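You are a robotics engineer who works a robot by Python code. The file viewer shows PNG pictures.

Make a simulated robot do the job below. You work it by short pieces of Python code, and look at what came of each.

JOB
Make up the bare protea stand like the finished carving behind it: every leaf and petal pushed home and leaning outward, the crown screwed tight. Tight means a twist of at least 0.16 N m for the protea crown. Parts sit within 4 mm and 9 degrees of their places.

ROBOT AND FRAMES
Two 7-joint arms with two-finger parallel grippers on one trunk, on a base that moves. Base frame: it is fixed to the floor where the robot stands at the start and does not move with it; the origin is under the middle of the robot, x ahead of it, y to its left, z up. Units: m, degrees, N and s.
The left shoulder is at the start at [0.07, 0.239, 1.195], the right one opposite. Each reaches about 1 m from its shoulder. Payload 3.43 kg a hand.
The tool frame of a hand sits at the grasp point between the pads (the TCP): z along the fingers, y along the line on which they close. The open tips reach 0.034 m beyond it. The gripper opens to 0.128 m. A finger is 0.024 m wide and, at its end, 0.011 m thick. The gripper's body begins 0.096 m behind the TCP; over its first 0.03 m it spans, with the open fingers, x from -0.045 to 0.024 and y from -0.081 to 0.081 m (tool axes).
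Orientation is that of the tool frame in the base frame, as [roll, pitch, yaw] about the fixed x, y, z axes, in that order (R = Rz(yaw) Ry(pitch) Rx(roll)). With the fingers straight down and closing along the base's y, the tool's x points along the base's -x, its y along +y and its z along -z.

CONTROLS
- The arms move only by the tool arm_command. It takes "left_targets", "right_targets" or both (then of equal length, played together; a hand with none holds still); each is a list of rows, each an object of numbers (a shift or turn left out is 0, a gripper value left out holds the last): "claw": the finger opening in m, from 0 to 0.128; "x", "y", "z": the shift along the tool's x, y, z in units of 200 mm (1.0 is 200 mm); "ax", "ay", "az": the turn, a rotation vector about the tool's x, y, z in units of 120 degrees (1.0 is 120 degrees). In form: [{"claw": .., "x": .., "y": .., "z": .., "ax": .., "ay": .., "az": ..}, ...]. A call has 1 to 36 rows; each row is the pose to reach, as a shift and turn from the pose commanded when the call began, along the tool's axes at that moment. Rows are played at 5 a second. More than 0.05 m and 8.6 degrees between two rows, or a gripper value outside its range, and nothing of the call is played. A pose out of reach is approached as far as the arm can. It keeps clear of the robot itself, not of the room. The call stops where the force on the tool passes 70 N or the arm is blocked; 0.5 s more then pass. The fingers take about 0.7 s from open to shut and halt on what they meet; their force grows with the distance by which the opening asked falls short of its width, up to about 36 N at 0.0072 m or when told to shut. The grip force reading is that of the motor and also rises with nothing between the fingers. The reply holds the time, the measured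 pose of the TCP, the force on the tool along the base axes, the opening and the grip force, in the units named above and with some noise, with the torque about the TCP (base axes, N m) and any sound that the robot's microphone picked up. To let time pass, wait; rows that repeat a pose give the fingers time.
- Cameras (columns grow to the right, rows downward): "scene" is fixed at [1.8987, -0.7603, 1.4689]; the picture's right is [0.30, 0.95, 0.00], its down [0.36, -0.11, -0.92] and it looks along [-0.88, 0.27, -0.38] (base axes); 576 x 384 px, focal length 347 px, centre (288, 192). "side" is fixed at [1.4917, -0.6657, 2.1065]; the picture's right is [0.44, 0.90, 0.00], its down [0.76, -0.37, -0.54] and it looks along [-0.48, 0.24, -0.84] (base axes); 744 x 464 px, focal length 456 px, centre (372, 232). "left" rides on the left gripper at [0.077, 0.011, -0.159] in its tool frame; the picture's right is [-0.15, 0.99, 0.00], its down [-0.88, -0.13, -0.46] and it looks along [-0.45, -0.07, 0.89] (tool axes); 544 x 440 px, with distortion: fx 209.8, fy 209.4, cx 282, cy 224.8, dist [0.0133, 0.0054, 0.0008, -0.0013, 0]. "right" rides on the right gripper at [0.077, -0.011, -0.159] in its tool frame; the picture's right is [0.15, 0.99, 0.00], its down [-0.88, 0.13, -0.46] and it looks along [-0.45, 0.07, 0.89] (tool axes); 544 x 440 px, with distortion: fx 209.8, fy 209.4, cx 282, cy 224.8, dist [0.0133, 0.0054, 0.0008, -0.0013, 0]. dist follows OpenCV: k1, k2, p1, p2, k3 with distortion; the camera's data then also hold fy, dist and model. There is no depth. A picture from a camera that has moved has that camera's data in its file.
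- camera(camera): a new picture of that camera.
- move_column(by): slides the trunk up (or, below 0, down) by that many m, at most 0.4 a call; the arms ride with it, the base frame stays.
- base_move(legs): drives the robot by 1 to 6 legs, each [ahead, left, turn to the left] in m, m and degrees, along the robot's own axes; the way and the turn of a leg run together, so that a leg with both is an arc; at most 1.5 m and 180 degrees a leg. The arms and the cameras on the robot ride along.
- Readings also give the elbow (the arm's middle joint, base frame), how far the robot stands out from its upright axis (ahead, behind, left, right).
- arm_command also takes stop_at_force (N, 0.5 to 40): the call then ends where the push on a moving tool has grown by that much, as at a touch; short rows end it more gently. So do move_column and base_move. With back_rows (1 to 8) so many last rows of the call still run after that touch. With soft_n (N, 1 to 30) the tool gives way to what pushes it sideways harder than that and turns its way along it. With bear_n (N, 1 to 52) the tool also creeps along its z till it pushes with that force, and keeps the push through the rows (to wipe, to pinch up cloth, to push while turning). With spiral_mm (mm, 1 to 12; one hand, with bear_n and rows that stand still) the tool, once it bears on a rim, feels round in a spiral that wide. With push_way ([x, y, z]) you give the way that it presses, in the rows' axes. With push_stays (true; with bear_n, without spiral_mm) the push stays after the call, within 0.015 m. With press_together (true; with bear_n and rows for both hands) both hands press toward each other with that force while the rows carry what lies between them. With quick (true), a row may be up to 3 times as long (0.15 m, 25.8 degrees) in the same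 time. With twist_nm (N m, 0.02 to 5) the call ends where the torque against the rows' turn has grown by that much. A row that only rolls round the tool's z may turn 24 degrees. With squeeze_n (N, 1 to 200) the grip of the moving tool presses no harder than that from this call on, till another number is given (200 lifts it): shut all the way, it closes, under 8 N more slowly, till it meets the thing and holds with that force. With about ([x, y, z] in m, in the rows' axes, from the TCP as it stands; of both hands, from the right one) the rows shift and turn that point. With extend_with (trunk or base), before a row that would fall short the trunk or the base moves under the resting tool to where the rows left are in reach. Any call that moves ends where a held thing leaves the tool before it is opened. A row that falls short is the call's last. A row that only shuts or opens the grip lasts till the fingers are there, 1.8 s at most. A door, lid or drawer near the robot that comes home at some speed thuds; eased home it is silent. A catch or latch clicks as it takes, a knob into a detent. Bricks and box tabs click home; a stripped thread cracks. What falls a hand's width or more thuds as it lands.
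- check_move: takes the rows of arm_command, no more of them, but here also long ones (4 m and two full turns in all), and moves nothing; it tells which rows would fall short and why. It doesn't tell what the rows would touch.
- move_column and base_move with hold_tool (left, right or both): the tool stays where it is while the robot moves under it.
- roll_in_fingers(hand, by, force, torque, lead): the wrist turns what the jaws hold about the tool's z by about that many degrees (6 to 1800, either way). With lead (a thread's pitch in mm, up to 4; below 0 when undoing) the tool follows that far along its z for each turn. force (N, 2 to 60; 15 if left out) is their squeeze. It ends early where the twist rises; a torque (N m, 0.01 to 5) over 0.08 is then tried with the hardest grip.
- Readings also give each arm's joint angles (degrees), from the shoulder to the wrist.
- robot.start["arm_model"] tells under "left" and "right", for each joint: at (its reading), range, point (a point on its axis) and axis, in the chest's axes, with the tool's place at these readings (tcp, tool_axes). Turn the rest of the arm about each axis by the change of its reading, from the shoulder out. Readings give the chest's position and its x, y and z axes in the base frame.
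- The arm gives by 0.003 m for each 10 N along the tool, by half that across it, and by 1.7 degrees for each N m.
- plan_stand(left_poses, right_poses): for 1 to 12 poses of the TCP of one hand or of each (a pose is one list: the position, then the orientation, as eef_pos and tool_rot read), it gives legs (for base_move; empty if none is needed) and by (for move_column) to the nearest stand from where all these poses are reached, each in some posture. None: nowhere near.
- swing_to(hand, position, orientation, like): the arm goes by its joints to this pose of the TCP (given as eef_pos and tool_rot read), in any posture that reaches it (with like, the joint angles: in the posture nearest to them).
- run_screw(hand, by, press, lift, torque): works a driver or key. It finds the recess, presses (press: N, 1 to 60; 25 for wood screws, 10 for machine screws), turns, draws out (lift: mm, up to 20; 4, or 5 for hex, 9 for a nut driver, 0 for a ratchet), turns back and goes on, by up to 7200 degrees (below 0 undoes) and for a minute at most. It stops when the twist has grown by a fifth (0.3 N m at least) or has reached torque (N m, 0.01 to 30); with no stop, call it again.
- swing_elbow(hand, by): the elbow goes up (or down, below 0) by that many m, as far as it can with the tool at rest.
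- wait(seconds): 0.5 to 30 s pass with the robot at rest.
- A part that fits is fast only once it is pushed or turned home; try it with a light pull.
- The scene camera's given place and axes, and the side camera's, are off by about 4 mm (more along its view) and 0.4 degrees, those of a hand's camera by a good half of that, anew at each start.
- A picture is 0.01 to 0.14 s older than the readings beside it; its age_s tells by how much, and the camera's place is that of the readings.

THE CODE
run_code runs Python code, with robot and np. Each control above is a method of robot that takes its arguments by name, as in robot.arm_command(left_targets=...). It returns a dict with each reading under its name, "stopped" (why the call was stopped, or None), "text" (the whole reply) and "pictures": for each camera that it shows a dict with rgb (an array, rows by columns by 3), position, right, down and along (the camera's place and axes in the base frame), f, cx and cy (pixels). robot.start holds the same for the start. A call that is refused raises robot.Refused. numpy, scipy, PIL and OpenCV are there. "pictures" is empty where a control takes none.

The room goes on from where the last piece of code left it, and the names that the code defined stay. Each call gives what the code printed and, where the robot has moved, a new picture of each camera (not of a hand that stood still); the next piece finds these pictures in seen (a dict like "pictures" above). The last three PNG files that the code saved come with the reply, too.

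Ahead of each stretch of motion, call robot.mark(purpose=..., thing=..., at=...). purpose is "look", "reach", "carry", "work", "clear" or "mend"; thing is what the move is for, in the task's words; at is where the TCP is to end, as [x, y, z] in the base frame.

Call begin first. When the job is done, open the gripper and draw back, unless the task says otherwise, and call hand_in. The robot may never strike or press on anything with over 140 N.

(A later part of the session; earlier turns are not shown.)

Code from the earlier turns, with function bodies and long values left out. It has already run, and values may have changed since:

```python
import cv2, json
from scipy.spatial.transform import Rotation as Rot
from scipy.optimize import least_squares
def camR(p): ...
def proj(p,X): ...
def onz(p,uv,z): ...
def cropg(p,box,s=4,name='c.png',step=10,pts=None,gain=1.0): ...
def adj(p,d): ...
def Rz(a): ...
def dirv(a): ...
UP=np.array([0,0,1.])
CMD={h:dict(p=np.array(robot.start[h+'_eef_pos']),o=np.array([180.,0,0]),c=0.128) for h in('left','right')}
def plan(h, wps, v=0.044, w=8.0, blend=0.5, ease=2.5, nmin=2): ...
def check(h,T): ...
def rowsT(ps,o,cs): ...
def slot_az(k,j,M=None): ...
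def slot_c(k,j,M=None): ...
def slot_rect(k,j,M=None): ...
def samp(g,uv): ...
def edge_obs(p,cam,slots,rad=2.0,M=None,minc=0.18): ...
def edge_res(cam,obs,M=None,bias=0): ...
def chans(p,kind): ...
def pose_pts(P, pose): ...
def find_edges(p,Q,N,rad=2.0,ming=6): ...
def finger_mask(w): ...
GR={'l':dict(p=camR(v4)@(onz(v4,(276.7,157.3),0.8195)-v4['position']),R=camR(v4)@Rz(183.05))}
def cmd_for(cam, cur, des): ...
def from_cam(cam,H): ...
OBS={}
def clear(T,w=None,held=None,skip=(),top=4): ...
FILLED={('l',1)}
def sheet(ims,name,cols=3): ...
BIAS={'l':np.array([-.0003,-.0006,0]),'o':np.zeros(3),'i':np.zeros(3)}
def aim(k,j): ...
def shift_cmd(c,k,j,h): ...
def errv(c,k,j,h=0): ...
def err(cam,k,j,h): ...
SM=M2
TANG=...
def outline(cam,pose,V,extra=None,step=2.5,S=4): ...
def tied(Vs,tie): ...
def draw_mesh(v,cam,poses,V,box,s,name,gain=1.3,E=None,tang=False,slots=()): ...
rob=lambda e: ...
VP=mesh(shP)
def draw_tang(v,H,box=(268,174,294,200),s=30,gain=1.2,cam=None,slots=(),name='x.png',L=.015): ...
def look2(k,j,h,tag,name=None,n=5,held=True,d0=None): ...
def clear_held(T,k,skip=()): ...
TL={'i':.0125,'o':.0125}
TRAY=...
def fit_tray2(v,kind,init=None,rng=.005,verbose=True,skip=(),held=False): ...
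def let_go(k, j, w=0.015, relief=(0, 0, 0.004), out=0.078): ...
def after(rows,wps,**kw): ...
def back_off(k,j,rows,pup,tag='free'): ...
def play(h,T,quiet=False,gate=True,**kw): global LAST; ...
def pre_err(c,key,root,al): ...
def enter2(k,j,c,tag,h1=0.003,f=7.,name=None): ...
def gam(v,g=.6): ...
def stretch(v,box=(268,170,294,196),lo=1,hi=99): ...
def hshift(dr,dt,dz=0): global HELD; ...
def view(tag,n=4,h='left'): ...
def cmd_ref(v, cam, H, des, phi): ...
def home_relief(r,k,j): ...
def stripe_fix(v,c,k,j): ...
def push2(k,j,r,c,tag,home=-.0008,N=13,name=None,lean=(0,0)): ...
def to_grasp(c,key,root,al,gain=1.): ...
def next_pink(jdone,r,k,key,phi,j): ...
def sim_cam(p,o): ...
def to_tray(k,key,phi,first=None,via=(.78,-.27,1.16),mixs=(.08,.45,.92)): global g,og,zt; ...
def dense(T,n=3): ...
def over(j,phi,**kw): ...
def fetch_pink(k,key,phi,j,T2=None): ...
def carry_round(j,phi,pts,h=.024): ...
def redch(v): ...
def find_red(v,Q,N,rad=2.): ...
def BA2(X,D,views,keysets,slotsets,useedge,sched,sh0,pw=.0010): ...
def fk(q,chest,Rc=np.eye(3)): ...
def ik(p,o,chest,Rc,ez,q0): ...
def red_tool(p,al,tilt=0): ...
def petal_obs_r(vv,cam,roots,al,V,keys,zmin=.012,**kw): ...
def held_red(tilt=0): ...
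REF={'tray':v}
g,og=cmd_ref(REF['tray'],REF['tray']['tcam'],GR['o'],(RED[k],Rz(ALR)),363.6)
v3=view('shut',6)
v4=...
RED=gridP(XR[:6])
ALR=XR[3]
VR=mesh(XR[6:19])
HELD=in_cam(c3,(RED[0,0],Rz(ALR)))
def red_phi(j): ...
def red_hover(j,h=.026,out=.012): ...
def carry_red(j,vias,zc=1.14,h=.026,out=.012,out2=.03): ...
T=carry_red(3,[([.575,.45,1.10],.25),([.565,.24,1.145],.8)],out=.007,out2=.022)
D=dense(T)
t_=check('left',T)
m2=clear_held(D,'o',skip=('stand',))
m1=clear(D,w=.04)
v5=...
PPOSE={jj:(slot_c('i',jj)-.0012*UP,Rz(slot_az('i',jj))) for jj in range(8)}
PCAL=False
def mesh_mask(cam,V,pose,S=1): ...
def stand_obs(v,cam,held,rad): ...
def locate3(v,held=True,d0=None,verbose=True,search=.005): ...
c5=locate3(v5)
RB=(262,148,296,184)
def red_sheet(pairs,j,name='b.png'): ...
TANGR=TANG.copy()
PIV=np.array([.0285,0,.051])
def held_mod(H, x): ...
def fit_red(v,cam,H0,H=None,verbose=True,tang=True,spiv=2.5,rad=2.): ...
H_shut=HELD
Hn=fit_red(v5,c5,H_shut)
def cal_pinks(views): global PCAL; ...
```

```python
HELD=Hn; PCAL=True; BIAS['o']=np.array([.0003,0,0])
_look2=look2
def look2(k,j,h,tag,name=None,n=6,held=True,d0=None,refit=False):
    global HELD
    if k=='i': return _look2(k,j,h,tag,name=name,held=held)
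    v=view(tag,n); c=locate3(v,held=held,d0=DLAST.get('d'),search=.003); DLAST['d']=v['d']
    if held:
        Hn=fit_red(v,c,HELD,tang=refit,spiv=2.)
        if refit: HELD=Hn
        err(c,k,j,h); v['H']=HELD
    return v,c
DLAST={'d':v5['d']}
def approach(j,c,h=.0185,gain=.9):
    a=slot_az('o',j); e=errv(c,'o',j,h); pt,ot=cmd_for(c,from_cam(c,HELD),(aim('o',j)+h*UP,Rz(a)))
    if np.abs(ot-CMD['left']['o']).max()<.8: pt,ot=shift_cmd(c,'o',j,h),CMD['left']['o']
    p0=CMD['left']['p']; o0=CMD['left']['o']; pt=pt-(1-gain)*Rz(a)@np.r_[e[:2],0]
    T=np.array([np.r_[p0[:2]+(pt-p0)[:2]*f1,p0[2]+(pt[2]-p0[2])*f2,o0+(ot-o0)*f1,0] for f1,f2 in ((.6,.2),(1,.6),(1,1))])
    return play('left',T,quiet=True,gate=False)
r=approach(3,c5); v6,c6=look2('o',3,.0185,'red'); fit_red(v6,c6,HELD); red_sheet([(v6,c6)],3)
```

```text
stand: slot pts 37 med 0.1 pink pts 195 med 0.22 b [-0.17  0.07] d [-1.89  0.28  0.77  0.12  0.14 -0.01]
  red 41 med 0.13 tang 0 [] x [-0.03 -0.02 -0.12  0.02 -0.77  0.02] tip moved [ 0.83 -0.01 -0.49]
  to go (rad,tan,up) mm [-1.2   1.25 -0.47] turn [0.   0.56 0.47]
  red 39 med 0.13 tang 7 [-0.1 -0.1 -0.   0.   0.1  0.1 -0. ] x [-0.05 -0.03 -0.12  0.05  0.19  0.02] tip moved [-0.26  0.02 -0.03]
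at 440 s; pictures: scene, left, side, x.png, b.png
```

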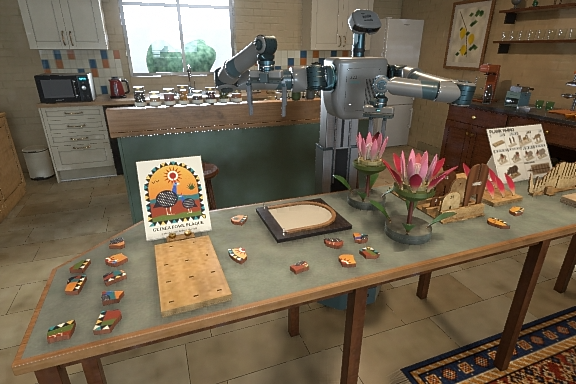

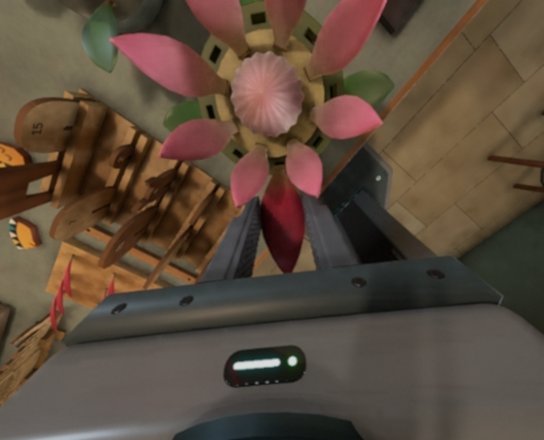

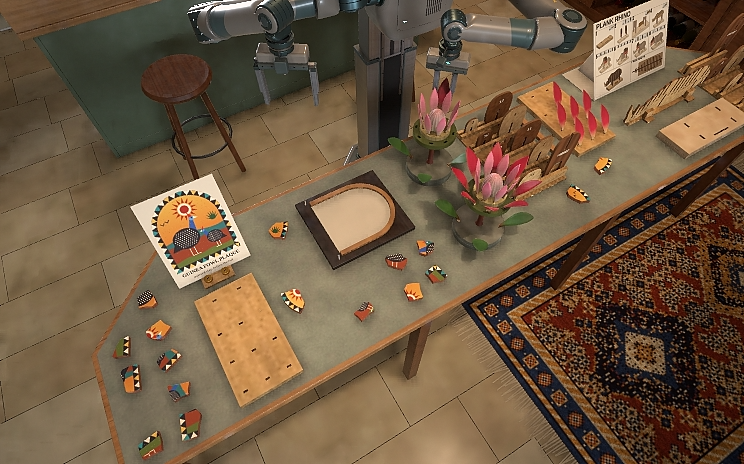

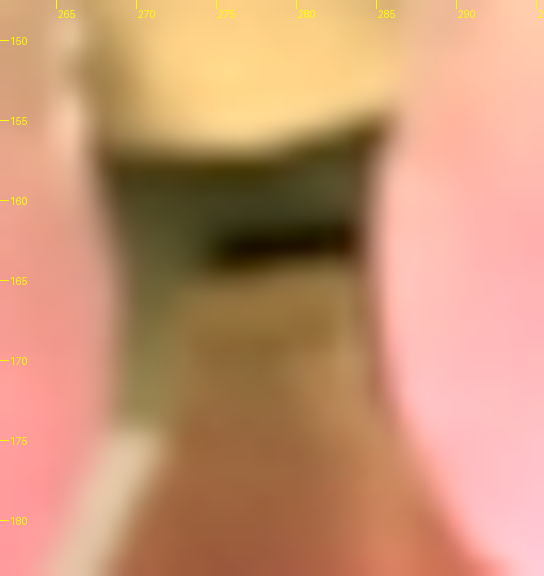

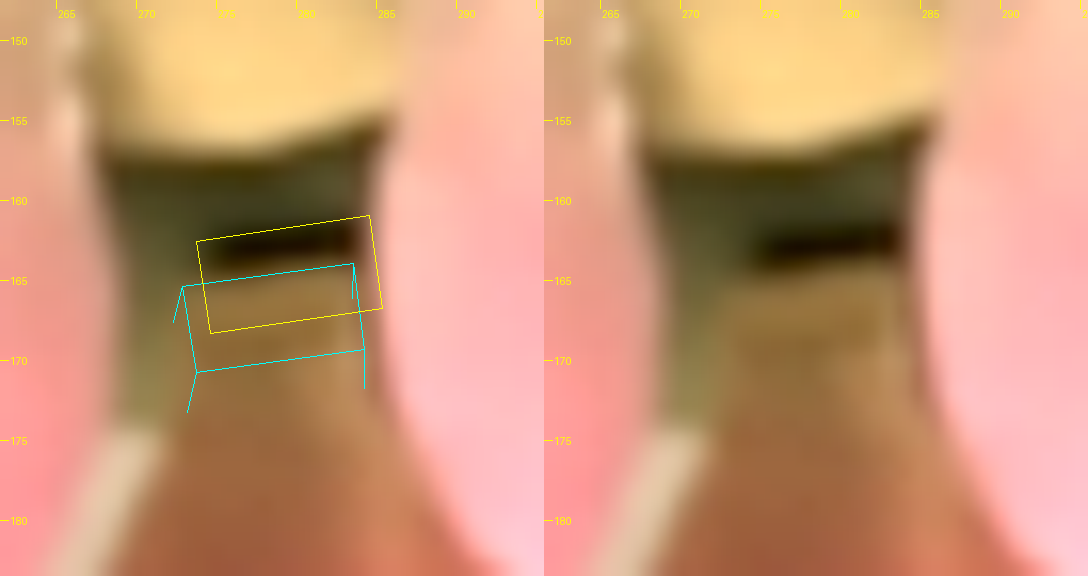

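```python
hshift(-.1,-.2)
def trim(k,j,c,h,gain=1.):
    pt=shift_cmd(c,k,j,h); pt=pt-(1-gain)*Rz(slot_az(k,j))@np.r_[errv(c,k,j)[:2],0]; p0=CMD['left']['p']
    return play('left',rowsT([np.r_[pt[:2],(p0[2]+pt[2])/2],pt],CMD['left']['o'],[0,0]),quiet=True,gate=False)
r=trim('o',3,c6,.017); v6,c6=look2('o',3,.017,'red'); red_sheet([(v6,c6)],3)
```

```text
stand: slot pts 38 med 0.11 pink pts 198 med 0.23 b [-0.15  0.07] d [-1.14 -0.06  0.41  0.15  0.06 -0.09]
  red 42 med 0.16 tang 0 [] x [-0.03  0.22 -0.11  0.1  -0.79 -0.  ] tip moved [ 0.85  0.34 -0.5 ]
  to go (rad,tan,up) mm [0.13 0.43 0.83] turn [-0.    0.52  0.47]
at 441 s; pictures: scene, left, side, x.png, b.png
```

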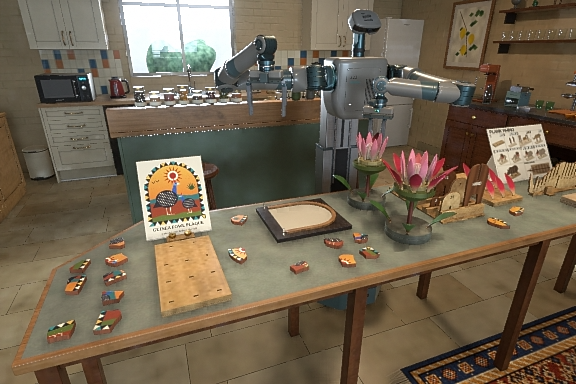

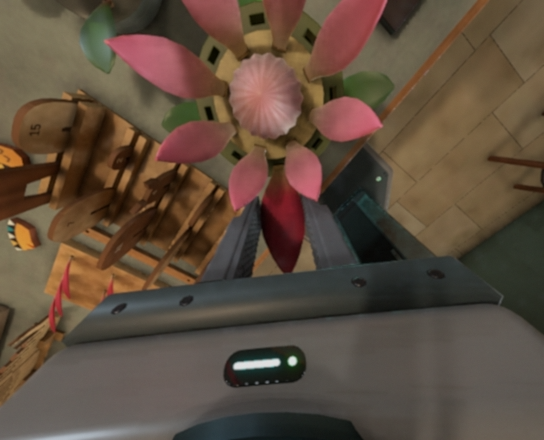

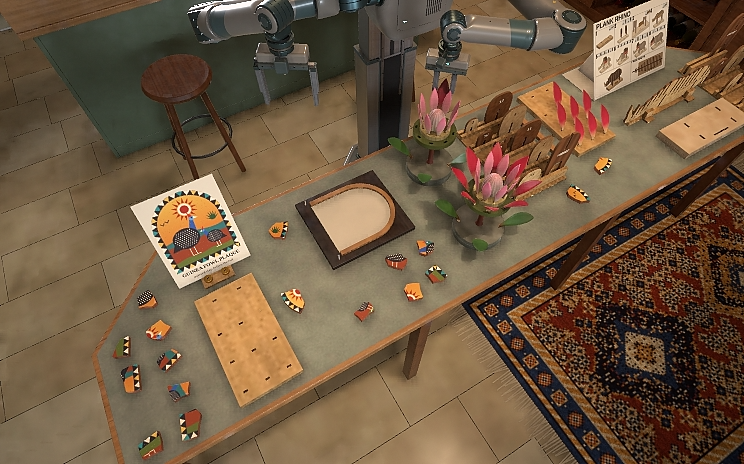

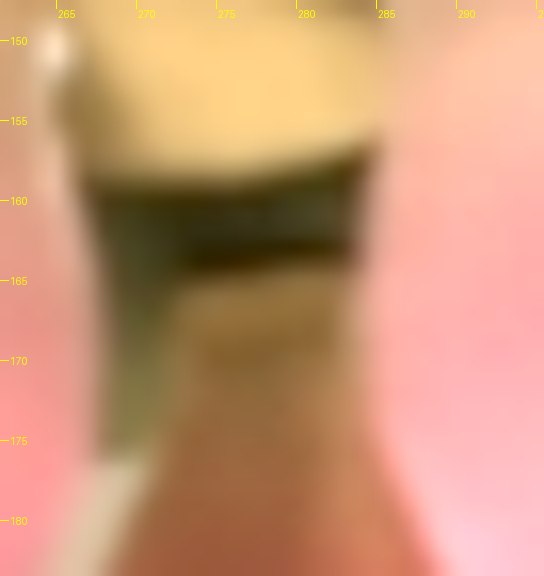

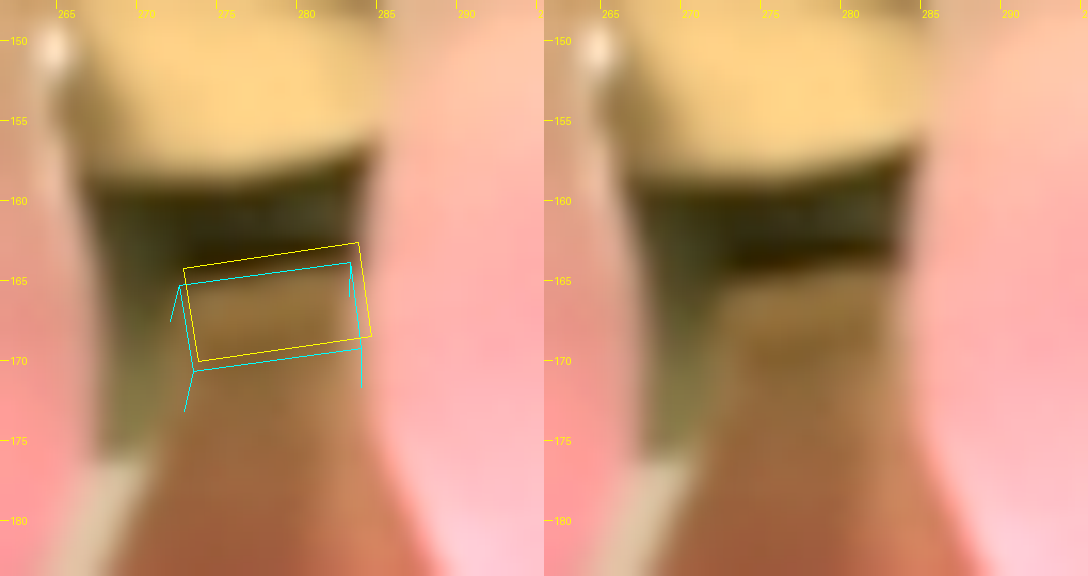

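```python
robot.mark(purpose='work',thing='red petal',at=[float(x) for x in CMD['left']['p']-.019*UP])
r,v7,c7=enter2('o',3,c6,'red',h1=.004,f=3.); red_sheet([(v7,c7)],3)
```

```text
enter:  F(rad,tan,up) [-0.9 -0.3  0. ] T [-0.01  0.09  0.03]
stand: slot pts 41 med 0.11 pink pts 202 med 0.2 b [-0.12  0.06] d [-0.8   1.22  0.74  0.17  0.23 -0.03]
  red 42 med 0.15 tang 0 [] x [-0.1   0.15 -0.13 -0.03 -0.04  0.07] tip moved [-0.05  0.08 -0.15]
  to go (rad,tan,up) mm [-0.81  0.4  -5.4 ] turn [0.   0.41 0.45]
at 442 s; pictures: scene, left, side, x.png, b.png
```

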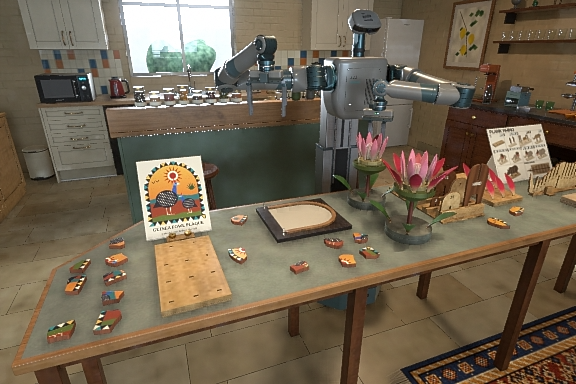

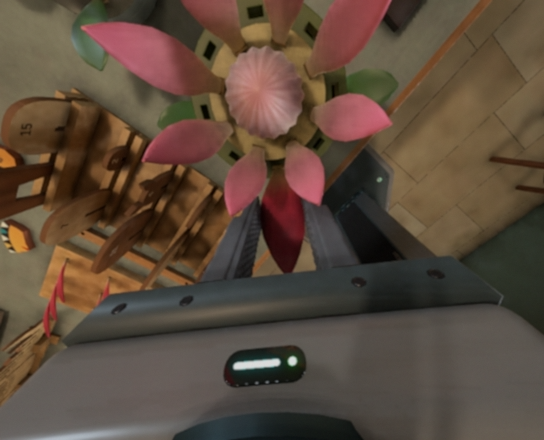

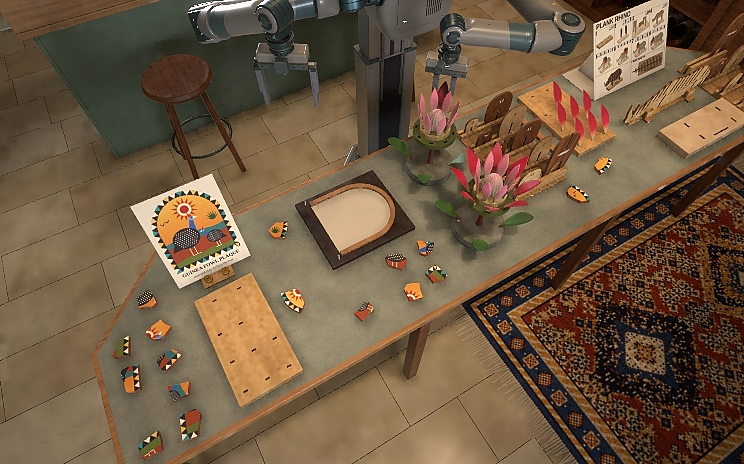

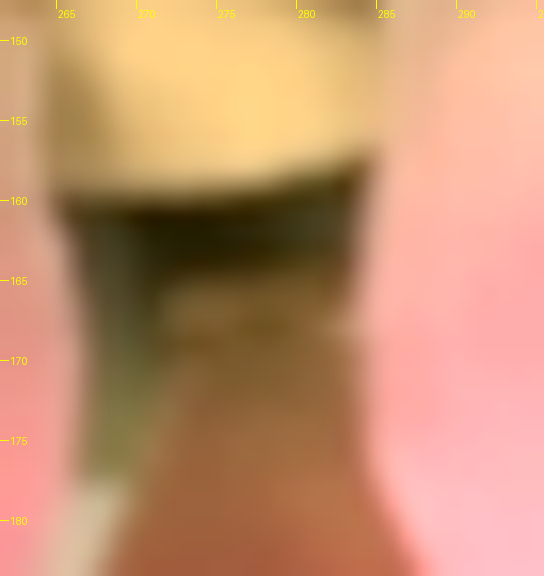

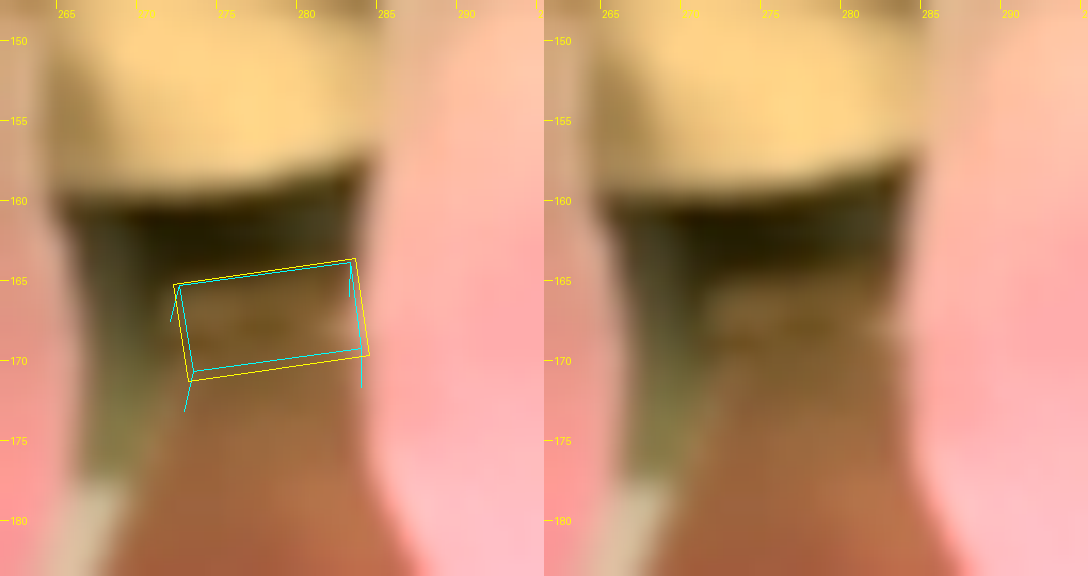

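```python
LEV=[.0285,.072]
def lat_force(r,a):
    F=Rz(a).T@np.array(r['left_force']); Tq=Rz(a).T@np.array(r['left_wrist_torque'])
    return np.array([(F[0]+2*(-(Tq[1]-LEV[0]*F[2])/LEV[1]))/3,(F[1]+2*(Tq[0]/LEV[1]))/3]),F[2]
r,v8,c8=push2('o',3,r,c7,'red',home=-.0022,N=13,lean=(-.0026,0)); red_sheet([(v8,c8)],3)
```

```text
push:  w 0.0395 F(rad,tan,up) [ 7.1 -1.3 17.8] T [-0.12 -0.18  0.05]
stand: slot pts 45 med 0.1 pink pts 214 med 0.24 b [-0.12  0.03] d [-1.01  1.52  0.42  0.16 -0.01 -0.1 ]
  red 39 med 0.2 tang 0 [] x [-0.01  0.3  -0.1   0.04 -0.96  0.06] tip moved [ 1.06  0.31 -0.57]
  to go (rad,tan,up) mm [0.47 0.16 2.89] turn [0.27 0.71 0.46]
at 444 s; pictures: scene, left, side, x.png, b.png
```

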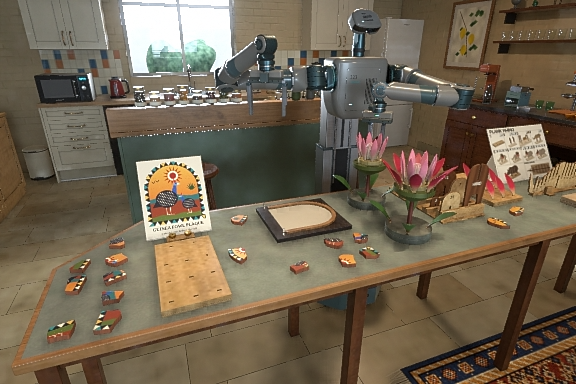

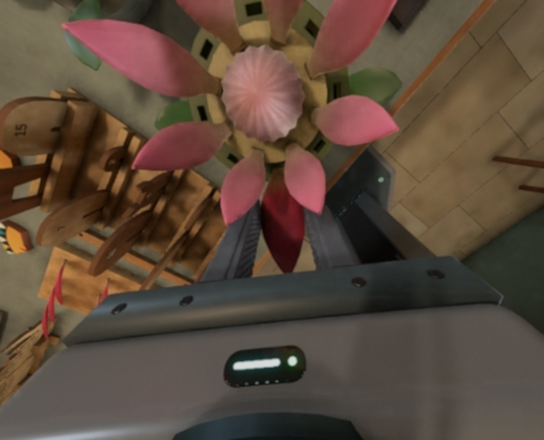

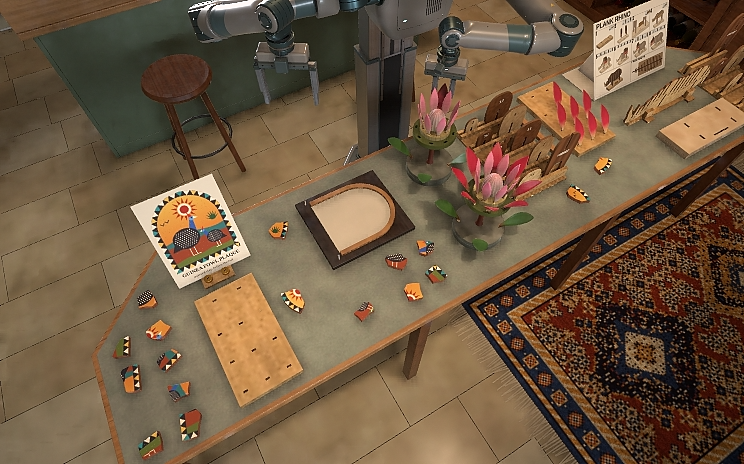

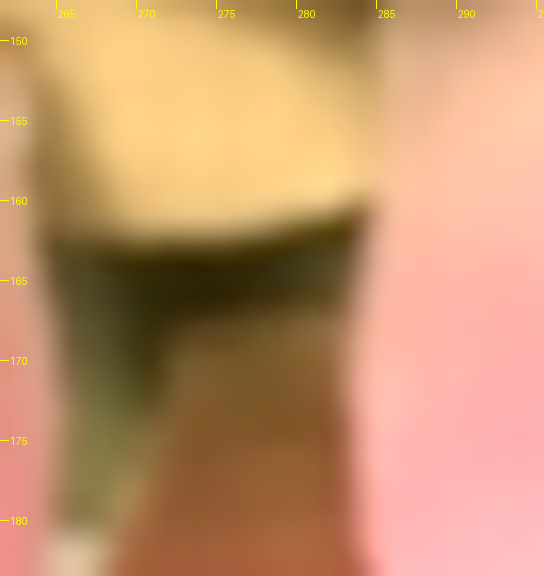

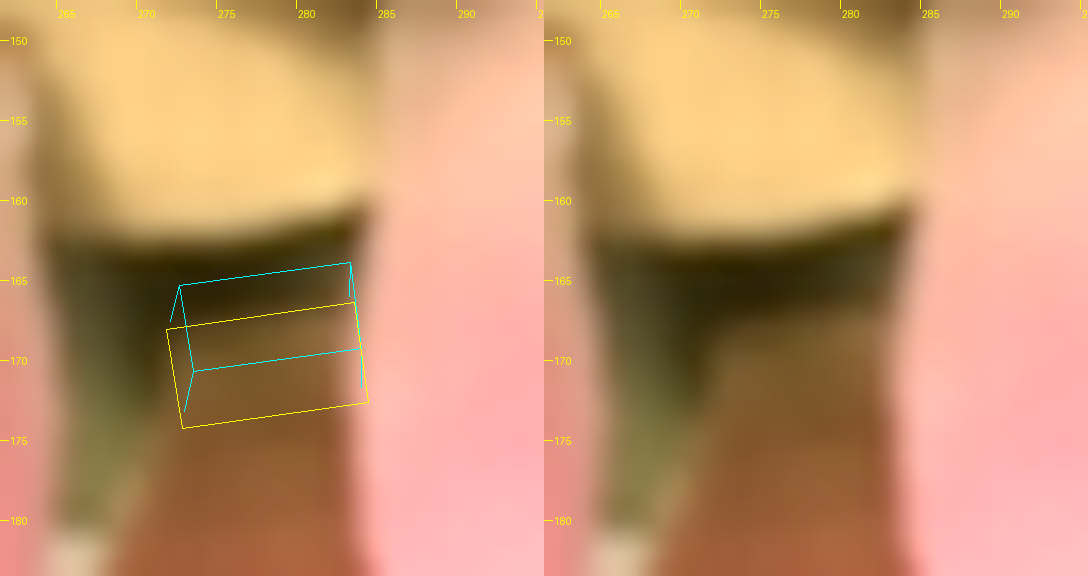

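```python
import inspect
from PIL import Image
print(r['text'])
print(home_relief(r,'o',3))
pics=[robot.camera(camera=c_)['pictures'][c_] for c_ in ('side','scene','left')]
for n_,p_ in zip('abc',pics): Image.fromarray(p_['rgb']).resize((p_['rgb'].shape[1]*2,p_['rgb'].shape[0]*2),Image.LANCZOS).save(n_+'.png')
```

```text
time: 443.6
left_eef_pos: [0.5239, 0.0732, 1.0658]
left_tool_rot: [-179.3, 0.1, -41.3]
left_force: [-4.5, 5.7, 17.8]
left_wrist_torque: [0.21, 0.06, 0.05]
left_grip_width: 0.0395
left_grasp_force: 36.1
left_joint angles: [82.5, 6.9, -88.0, 124.7, -95.7, 95.8, 75.4]
left_elbow: [0.6415, 0.3874, 1.2771]
right_eef_pos: [0.4846, -0.4232, 1.2423]
right_tool_rot: [179.8, -0.1, 151.0]
right_force: [-0.3, 0.4, -0.6]
right_wrist_torque: [-0.01, 0.0, 0.03]
right_grip_width: 0.1282
right_grasp_force: 0.1
right_joint angles: [104.7, 97.3, -76.2, 123.6, -74.9, 114.4, -120.8]
right_elbow: [0.2068, -0.5463, 1.332]
left joints allow a turn about the tool's z of: [240.0, -100.0]
trunk travel left (down, up): [-0.813, 0.127]
robot x, y, heading: [0.1474, 0.1216, 0.7]
stands out: [0.573, 0.299, 0.329, 0.741]
chest position: [0.1523, 0.1194, 1.3306]
chest axes: [[0.9999, 0.0133, -0.0009], [-0.0133, 0.9999, 0.0011], [0.0009, -0.0011, 1.0]]
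[ 0.0015 -0.0006  0.0075]
at 444 s; pictures: a.png, b.png, c.png
```

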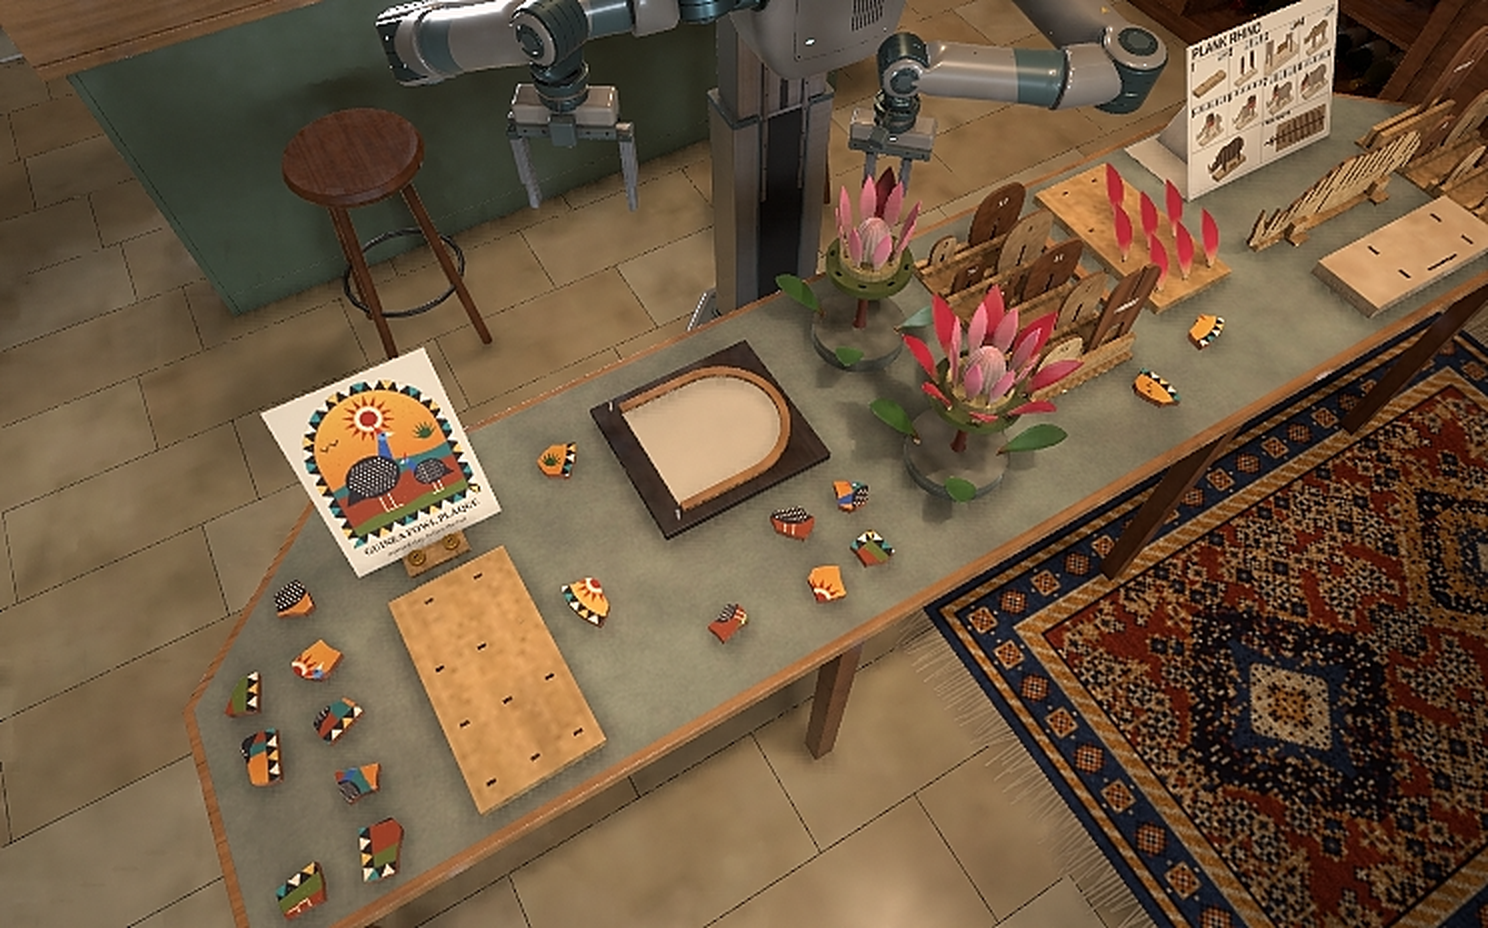

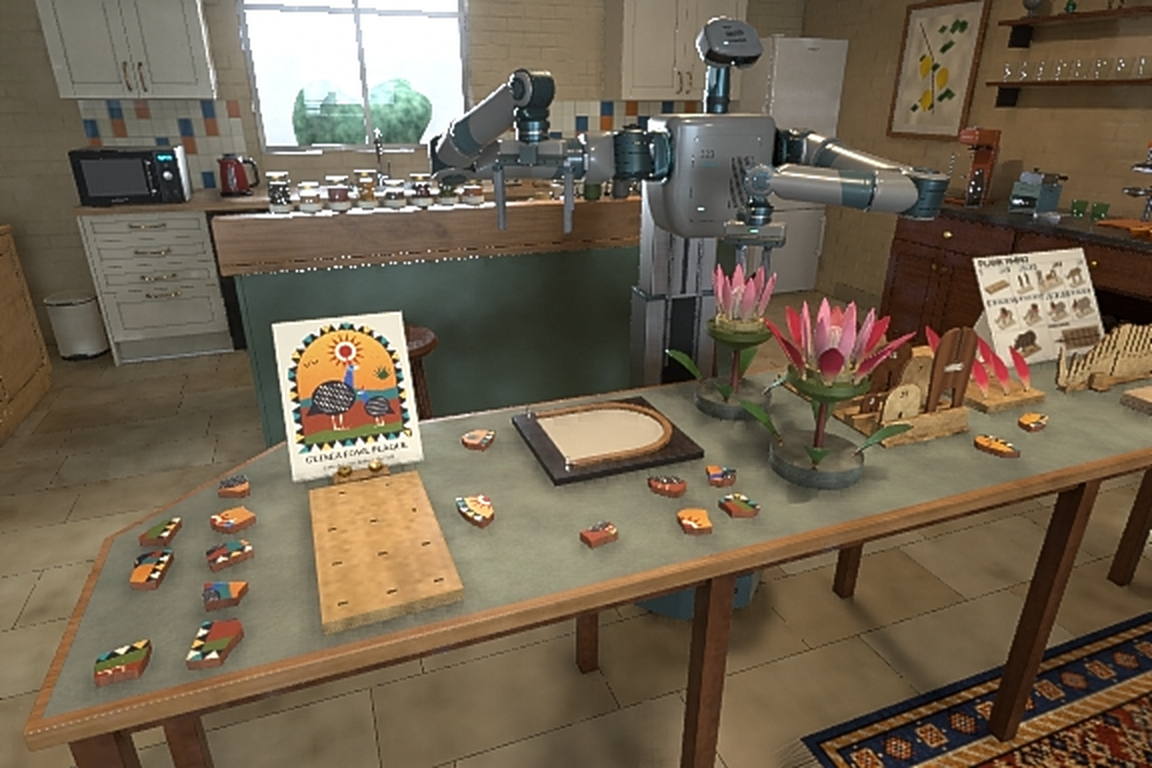

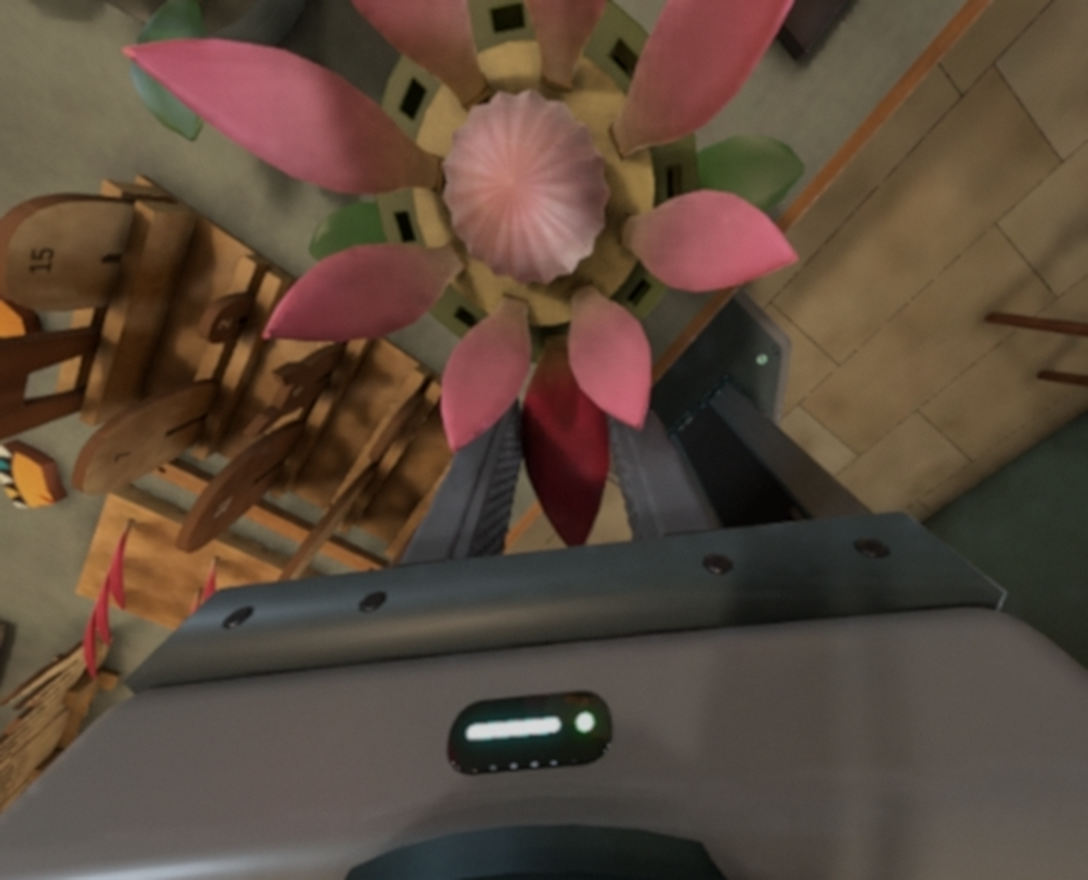

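```python
rows,pup=let_go('o',3,w=.047,relief=(.0022,-.0003,.0055),out=.075)
pup=pup+.006*dirv(slot_az('o',3))
T=np.r_[rows,after(rows,[(pup,None,None)],v=.03,ease=1.2)]
print(T.round(4)); print(check('left',T)); clear(dense(T),top=6); clear(T[:3],top=6)
print(SM)
```

```text
[[  0.5242   0.0711   1.0655 318.8777  -0.1466  -0.2494   0.047 ]
 [  0.5236   0.0718   1.0677 318.8777  -0.1466  -0.2494   0.047 ]
 [  0.5236   0.0718   1.0677 318.8777  -0.1466  -0.2494   0.047 ]
 [  0.5228   0.0724   1.0802 318.8777  -0.1466  -0.2494   0.047 ]
 [  0.5212   0.0737   1.1052 318.8777  -0.1466  -0.2494   0.047 ]
 [  0.5195   0.075    1.1302 318.8777  -0.1466  -0.2494   0.047 ]
 [  0.5187   0.0756   1.1427 318.8777  -0.1466  -0.2494   0.047 ]]
every row is in reach
clearance mm [('o3/finger', -6), ('i3/finger', 12), ('i2/finger', 12), ('stand/finger', 25), ('i3/body', 37), ('i2/body', 38)]
clearance mm [('o3/finger', 4), ('i3/finger', 13), ('i2/finger', 13), ('stand/finger', 30), ('i3/body', 40), ('i2/body', 41)]
{'c': array([0.5909, 0.014 ]), 'ph': np.float64(3.6045554322409865), 'i': [np.float64(0.0418224521077879), np.float64(1.0190432653075288), np.float64(0.01244821507671385), np.float64(0.006495849449271709)], 'o': [np.float64(0.06266267171111316), np.float64(1.0022909181704198), np.float64(0.012505125582142396), np.float64(0.00657464506310305)], 'l': [np.float64(0.06590129098648537), np.float64(0.8371843094054058), np.float64(0.01249620632715312), np.float64(0.006598356411413732)]}
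at 444 s; pictures: scene, side
```

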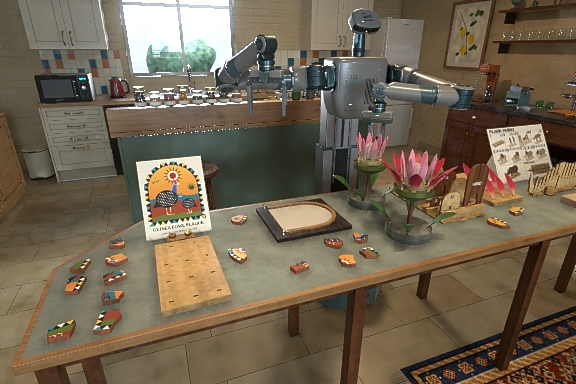

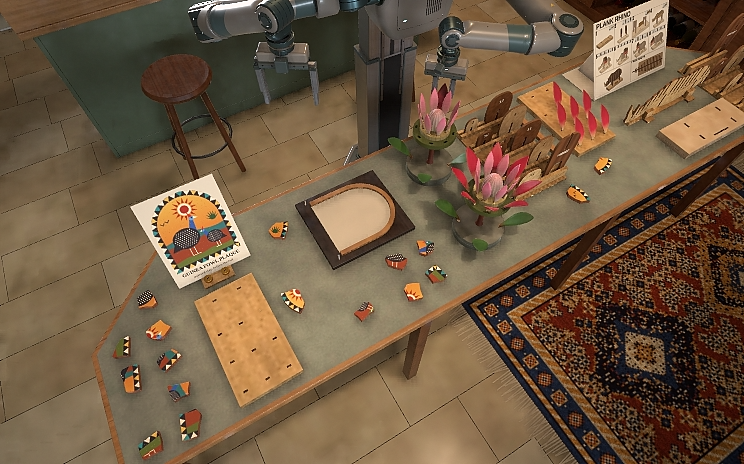

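```python
vf,cf=back_off('o',3,rows,pup)
REF['stand']=vf
def red_check(v,c,js,name='a.png'):
    # fit each standing red petal's offset from its slot pose, from its outline
    out={}
    for jj in js:
        a_=slot_az('o',jj); P0=(slot_c('o',jj)-.0027*UP,Rz(a_))
        if ((pose_pts(VR.reshape(-1,3),P0)-c['position'])@camR(c)[2]).min()<.03: continue
        occ=finger_mask(v['w']).copy()
        for kk in range(8): occ=occ|mesh_mask(c,VP,PPOSE[kk])
        occ=cv2.dilate(occ,np.ones((5,5),np.uint8)).astype(float)
        x=np.zeros(5); mk=lambda x:(P0[0]+P0[1]@np.r_[0,0,x[0]]+P0[1]@np.r_[x[3],x[4],0],P0[1]@Rot.from_rotvec(np.radians([x[1],x[2],0])).as_matrix())
        ok_=True
        for it in range(3):
            tie=outline(c,mk(x),VR,step=2.)
            if tie is None: ok_=False; break
            L=tied([VR],tie); Q=proj(c,pose_pts(L,mk(x))); N=tie[2]; ok=(samp(occ,Q)<.3)&(L[:,2]>.02)&(Q[:,0]>4)&(Q[:,0]<539)&(Q[:,1]>4)&(Q[:,1]<300)
            e=find_edges(v,Q,N,3. if it==0 else 1.75,ming=5); ok&=~np.isnan(e)
            if ok.sum()<12: ok_=False; break
            P1,E1,N1=L[ok],(Q+e[:,None]*N)[ok],N[ok]
            o_=least_squares(lambda x:np.r_[rob((((proj(c,pose_pts(P1,mk(x)))-E1)*N1).sum(1))/.4)*.5,x/[.004,1.5,2.5,.0003,.0003]],x,x_scale=[1e-3,1,1,1e-3,1e-3]); x=o_.x
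        if ok_: out[jj]=x; print(' red',jj,'pts',ok.sum(),'height off home mm',(x[0]*1e3).round(1),'tilt (side,out) deg',x[1:3].round(1))
    im=Image.fromarray(gam(v,.8)['rgb'] if isinstance(gam(v,.8),dict) else gam(v,.8)).crop((60,0,480,320)).resize((1260,960),Image.LANCZOS); from PIL import ImageDraw; dr=ImageDraw.Draw(im)
    for jj in js:
        P0=(slot_c('o',jj)-.0027*UP,Rz(slot_az('o',jj)))
        if ((pose_pts(VR.reshape(-1,3),P0)-c['position'])@camR(c)[2]).min()<.03: continue
        tie=outline(c,P0,VR,step=4.)
        if tie is None: continue
        for u_,v_ in proj(c,pose_pts(tied([VR],tie),P0)): X,Y=(u_+.5-60)*3,(v_+.5)*3; dr.ellipse((X-1.2,Y-1.2,X+1.2,Y+1.2),fill=(0,255,255))
    im.save(name); return out
red_check(vf,cf,[3])
```

```text
F(rad,tan,up) [-0.1  0.1  1.2] T [0.04 0.01 0.02]
stand: slot pts 33 med 0.08 pink pts 163 med 0.19 b [-0.19  0.15] d [-1.94  0.83 -1.65  0.1   0.03 -0.05]

 red 3 pts 60 height off home mm -1.1 tilt (side,out) deg [-0.1  0.1]
at 445 s; pictures: scene, left, side, a.png
```

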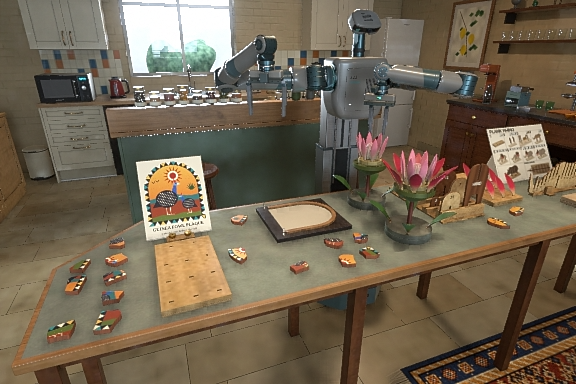

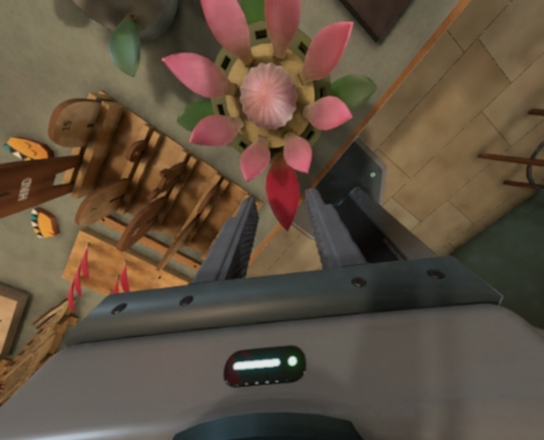

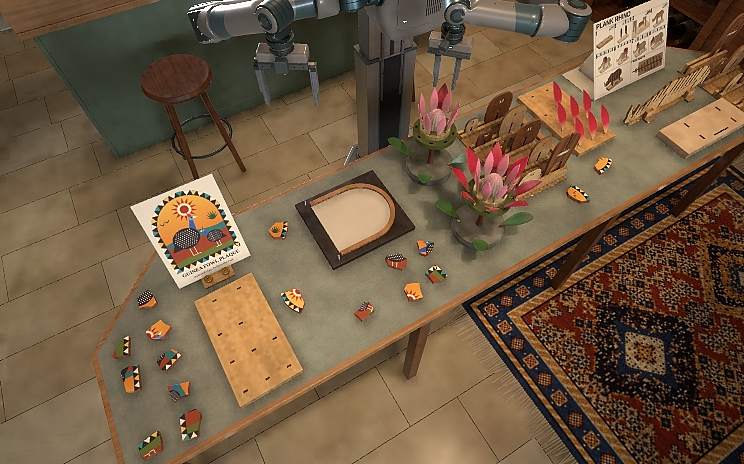

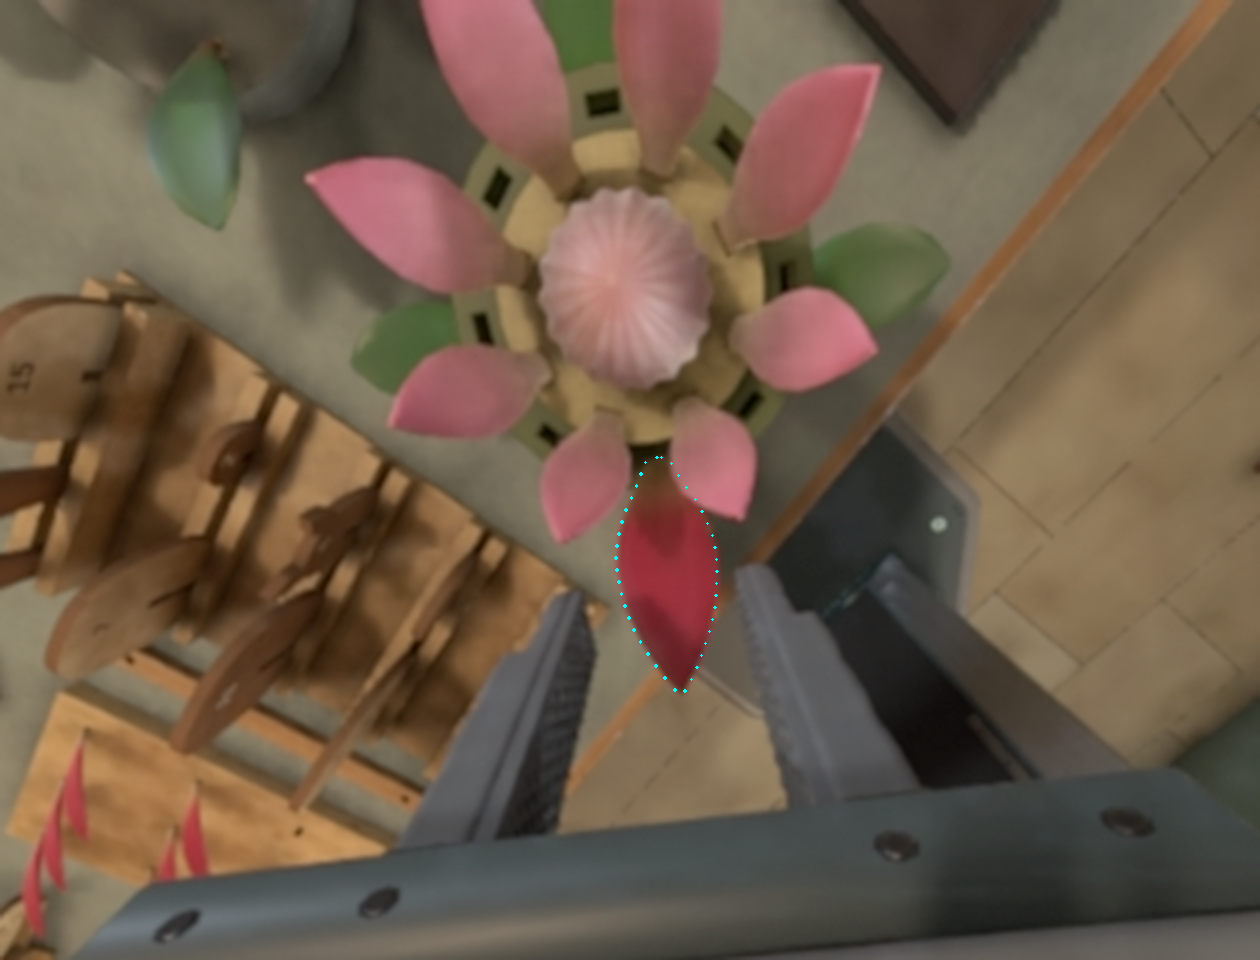

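```python
def pick_path(k,vias,T0=None,phi=363.6,w=.048,hpre=.058):
    global g,og
    g,og=cmd_ref(REF['tray'],REF['tray']['tcam'],GR['o'],(RED[k],Rz(ALR)),phi)
    o0=CMD['left']['o'] if T0 is None else T0[-1,3:6]; mix=lambda f_:o0+(og-o0)*f_
    wps=[(p,mix(f_),w) for p,f_ in vias]+[(g+.11*UP,og,w),(g+hpre*UP,og,w)]
    return plan('left',wps) if T0 is None else np.r_[T0,after(T0,wps)]
k=(0,1)
T=pick_path(k,[([.565,.24,1.14],.25),([.56,.48,1.08],.8)])
print(len(T),g.round(4),og.round(2)); print(check('left',T)); clear(dense(T),top=6,skip=(f'red{k}',))
```

```text
17 [0.5403 0.6272 0.8905] [363.77  -0.36   0.15]
every row is in reach
clearance mm [('i3/finger', 20), ('o3/finger', 20), ('i2/finger', 20), ('red(1, 1)/finger', 48), ('red(1, 0)/finger', 51), ('red(1, 2)/finger', 51)]
at 445 s; pictures: scene, side
```

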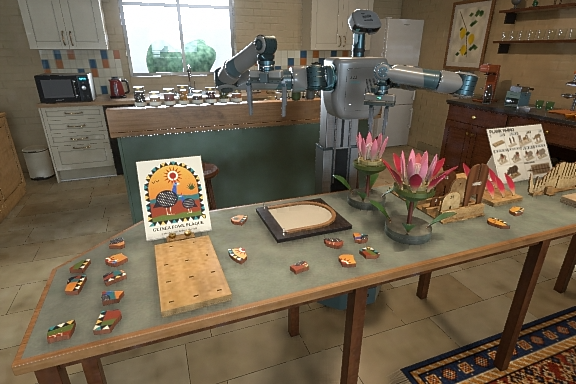

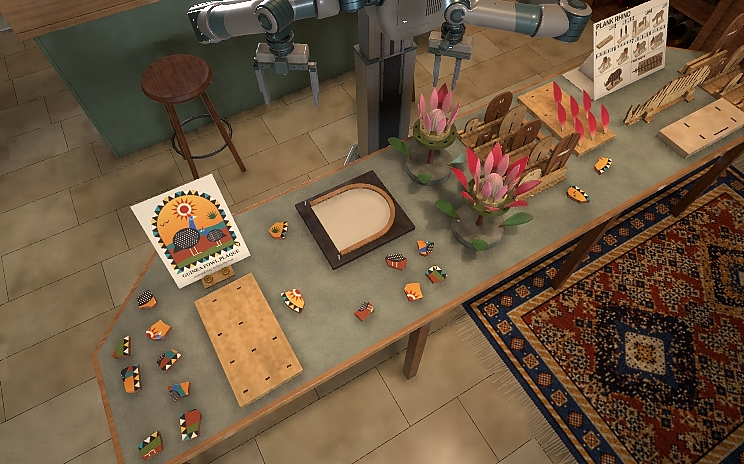

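```python
def go_pick(k,T):
    robot.mark(purpose='reach',thing='red petal',at=[float(x) for x in g])
    r=play('left',T); v=view('redpre'); c=fit_tray2(v,'o',init=REF['tray']['td']); pre_err(c,'o',RED[k],ALR); return v,c
def tray_img(v,c,keys,name='a.png',box=(150,60,420,290),s=4):
    from PIL import ImageDraw
    im=Image.fromarray(v['rgb']).crop(box).resize(((box[2]-box[0])*s,(box[3]-box[1])*s),Image.LANCZOS); dr=ImageDraw.Draw(im)
    for kk in keys:
        P0=(RED[kk],Rz(ALR))
        if ((pose_pts(VR.reshape(-1,3),P0)-c['position'])@camR(c)[2]).min()<.03: continue
        tie=outline(c,P0,VR,step=4.)
        if tie is None: continue
        for u_,v_ in proj(c,pose_pts(tied([VR],tie),P0)): X,Y=(u_+.5-box[0])*s,(v_+.5-box[1])*s; dr.ellipse((X-1.2,Y-1.2,X+1.2,Y+1.2),fill=(0,255,255))
    im.save(name)
v,c=go_pick(k,T); tray_img(v,c,TRAY['o']['left'])
```

```text
t 450.2 stop: None | p [0.5403, 0.6299, 0.9474] o [363.6  -0.1   0.1] F [-0.3, 0.0, -0.4] T [0.04, -0.02, 0.03] w 0.0475 g 0.0 
   q [61.3, 86.7, -85.5, 120.7, -104.5, 69.9, 39.4] elbow [0.2616, 0.7882, 1.3037]
    ["left joints allow a turn about the tool's z of: [210.0, -130.0]"]
tray [(289, 0.3), (4, 0.88), (32, 0.3)] d [ 0.96 -0.84 -0.52 -0.08  0.3  -0.13]
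tcp to go (tool) mm [ 1.41  1.93 57.18] turn [-0.2  -0.01  0.13]
at 450 s; pictures: scene, left, side, a.png
```

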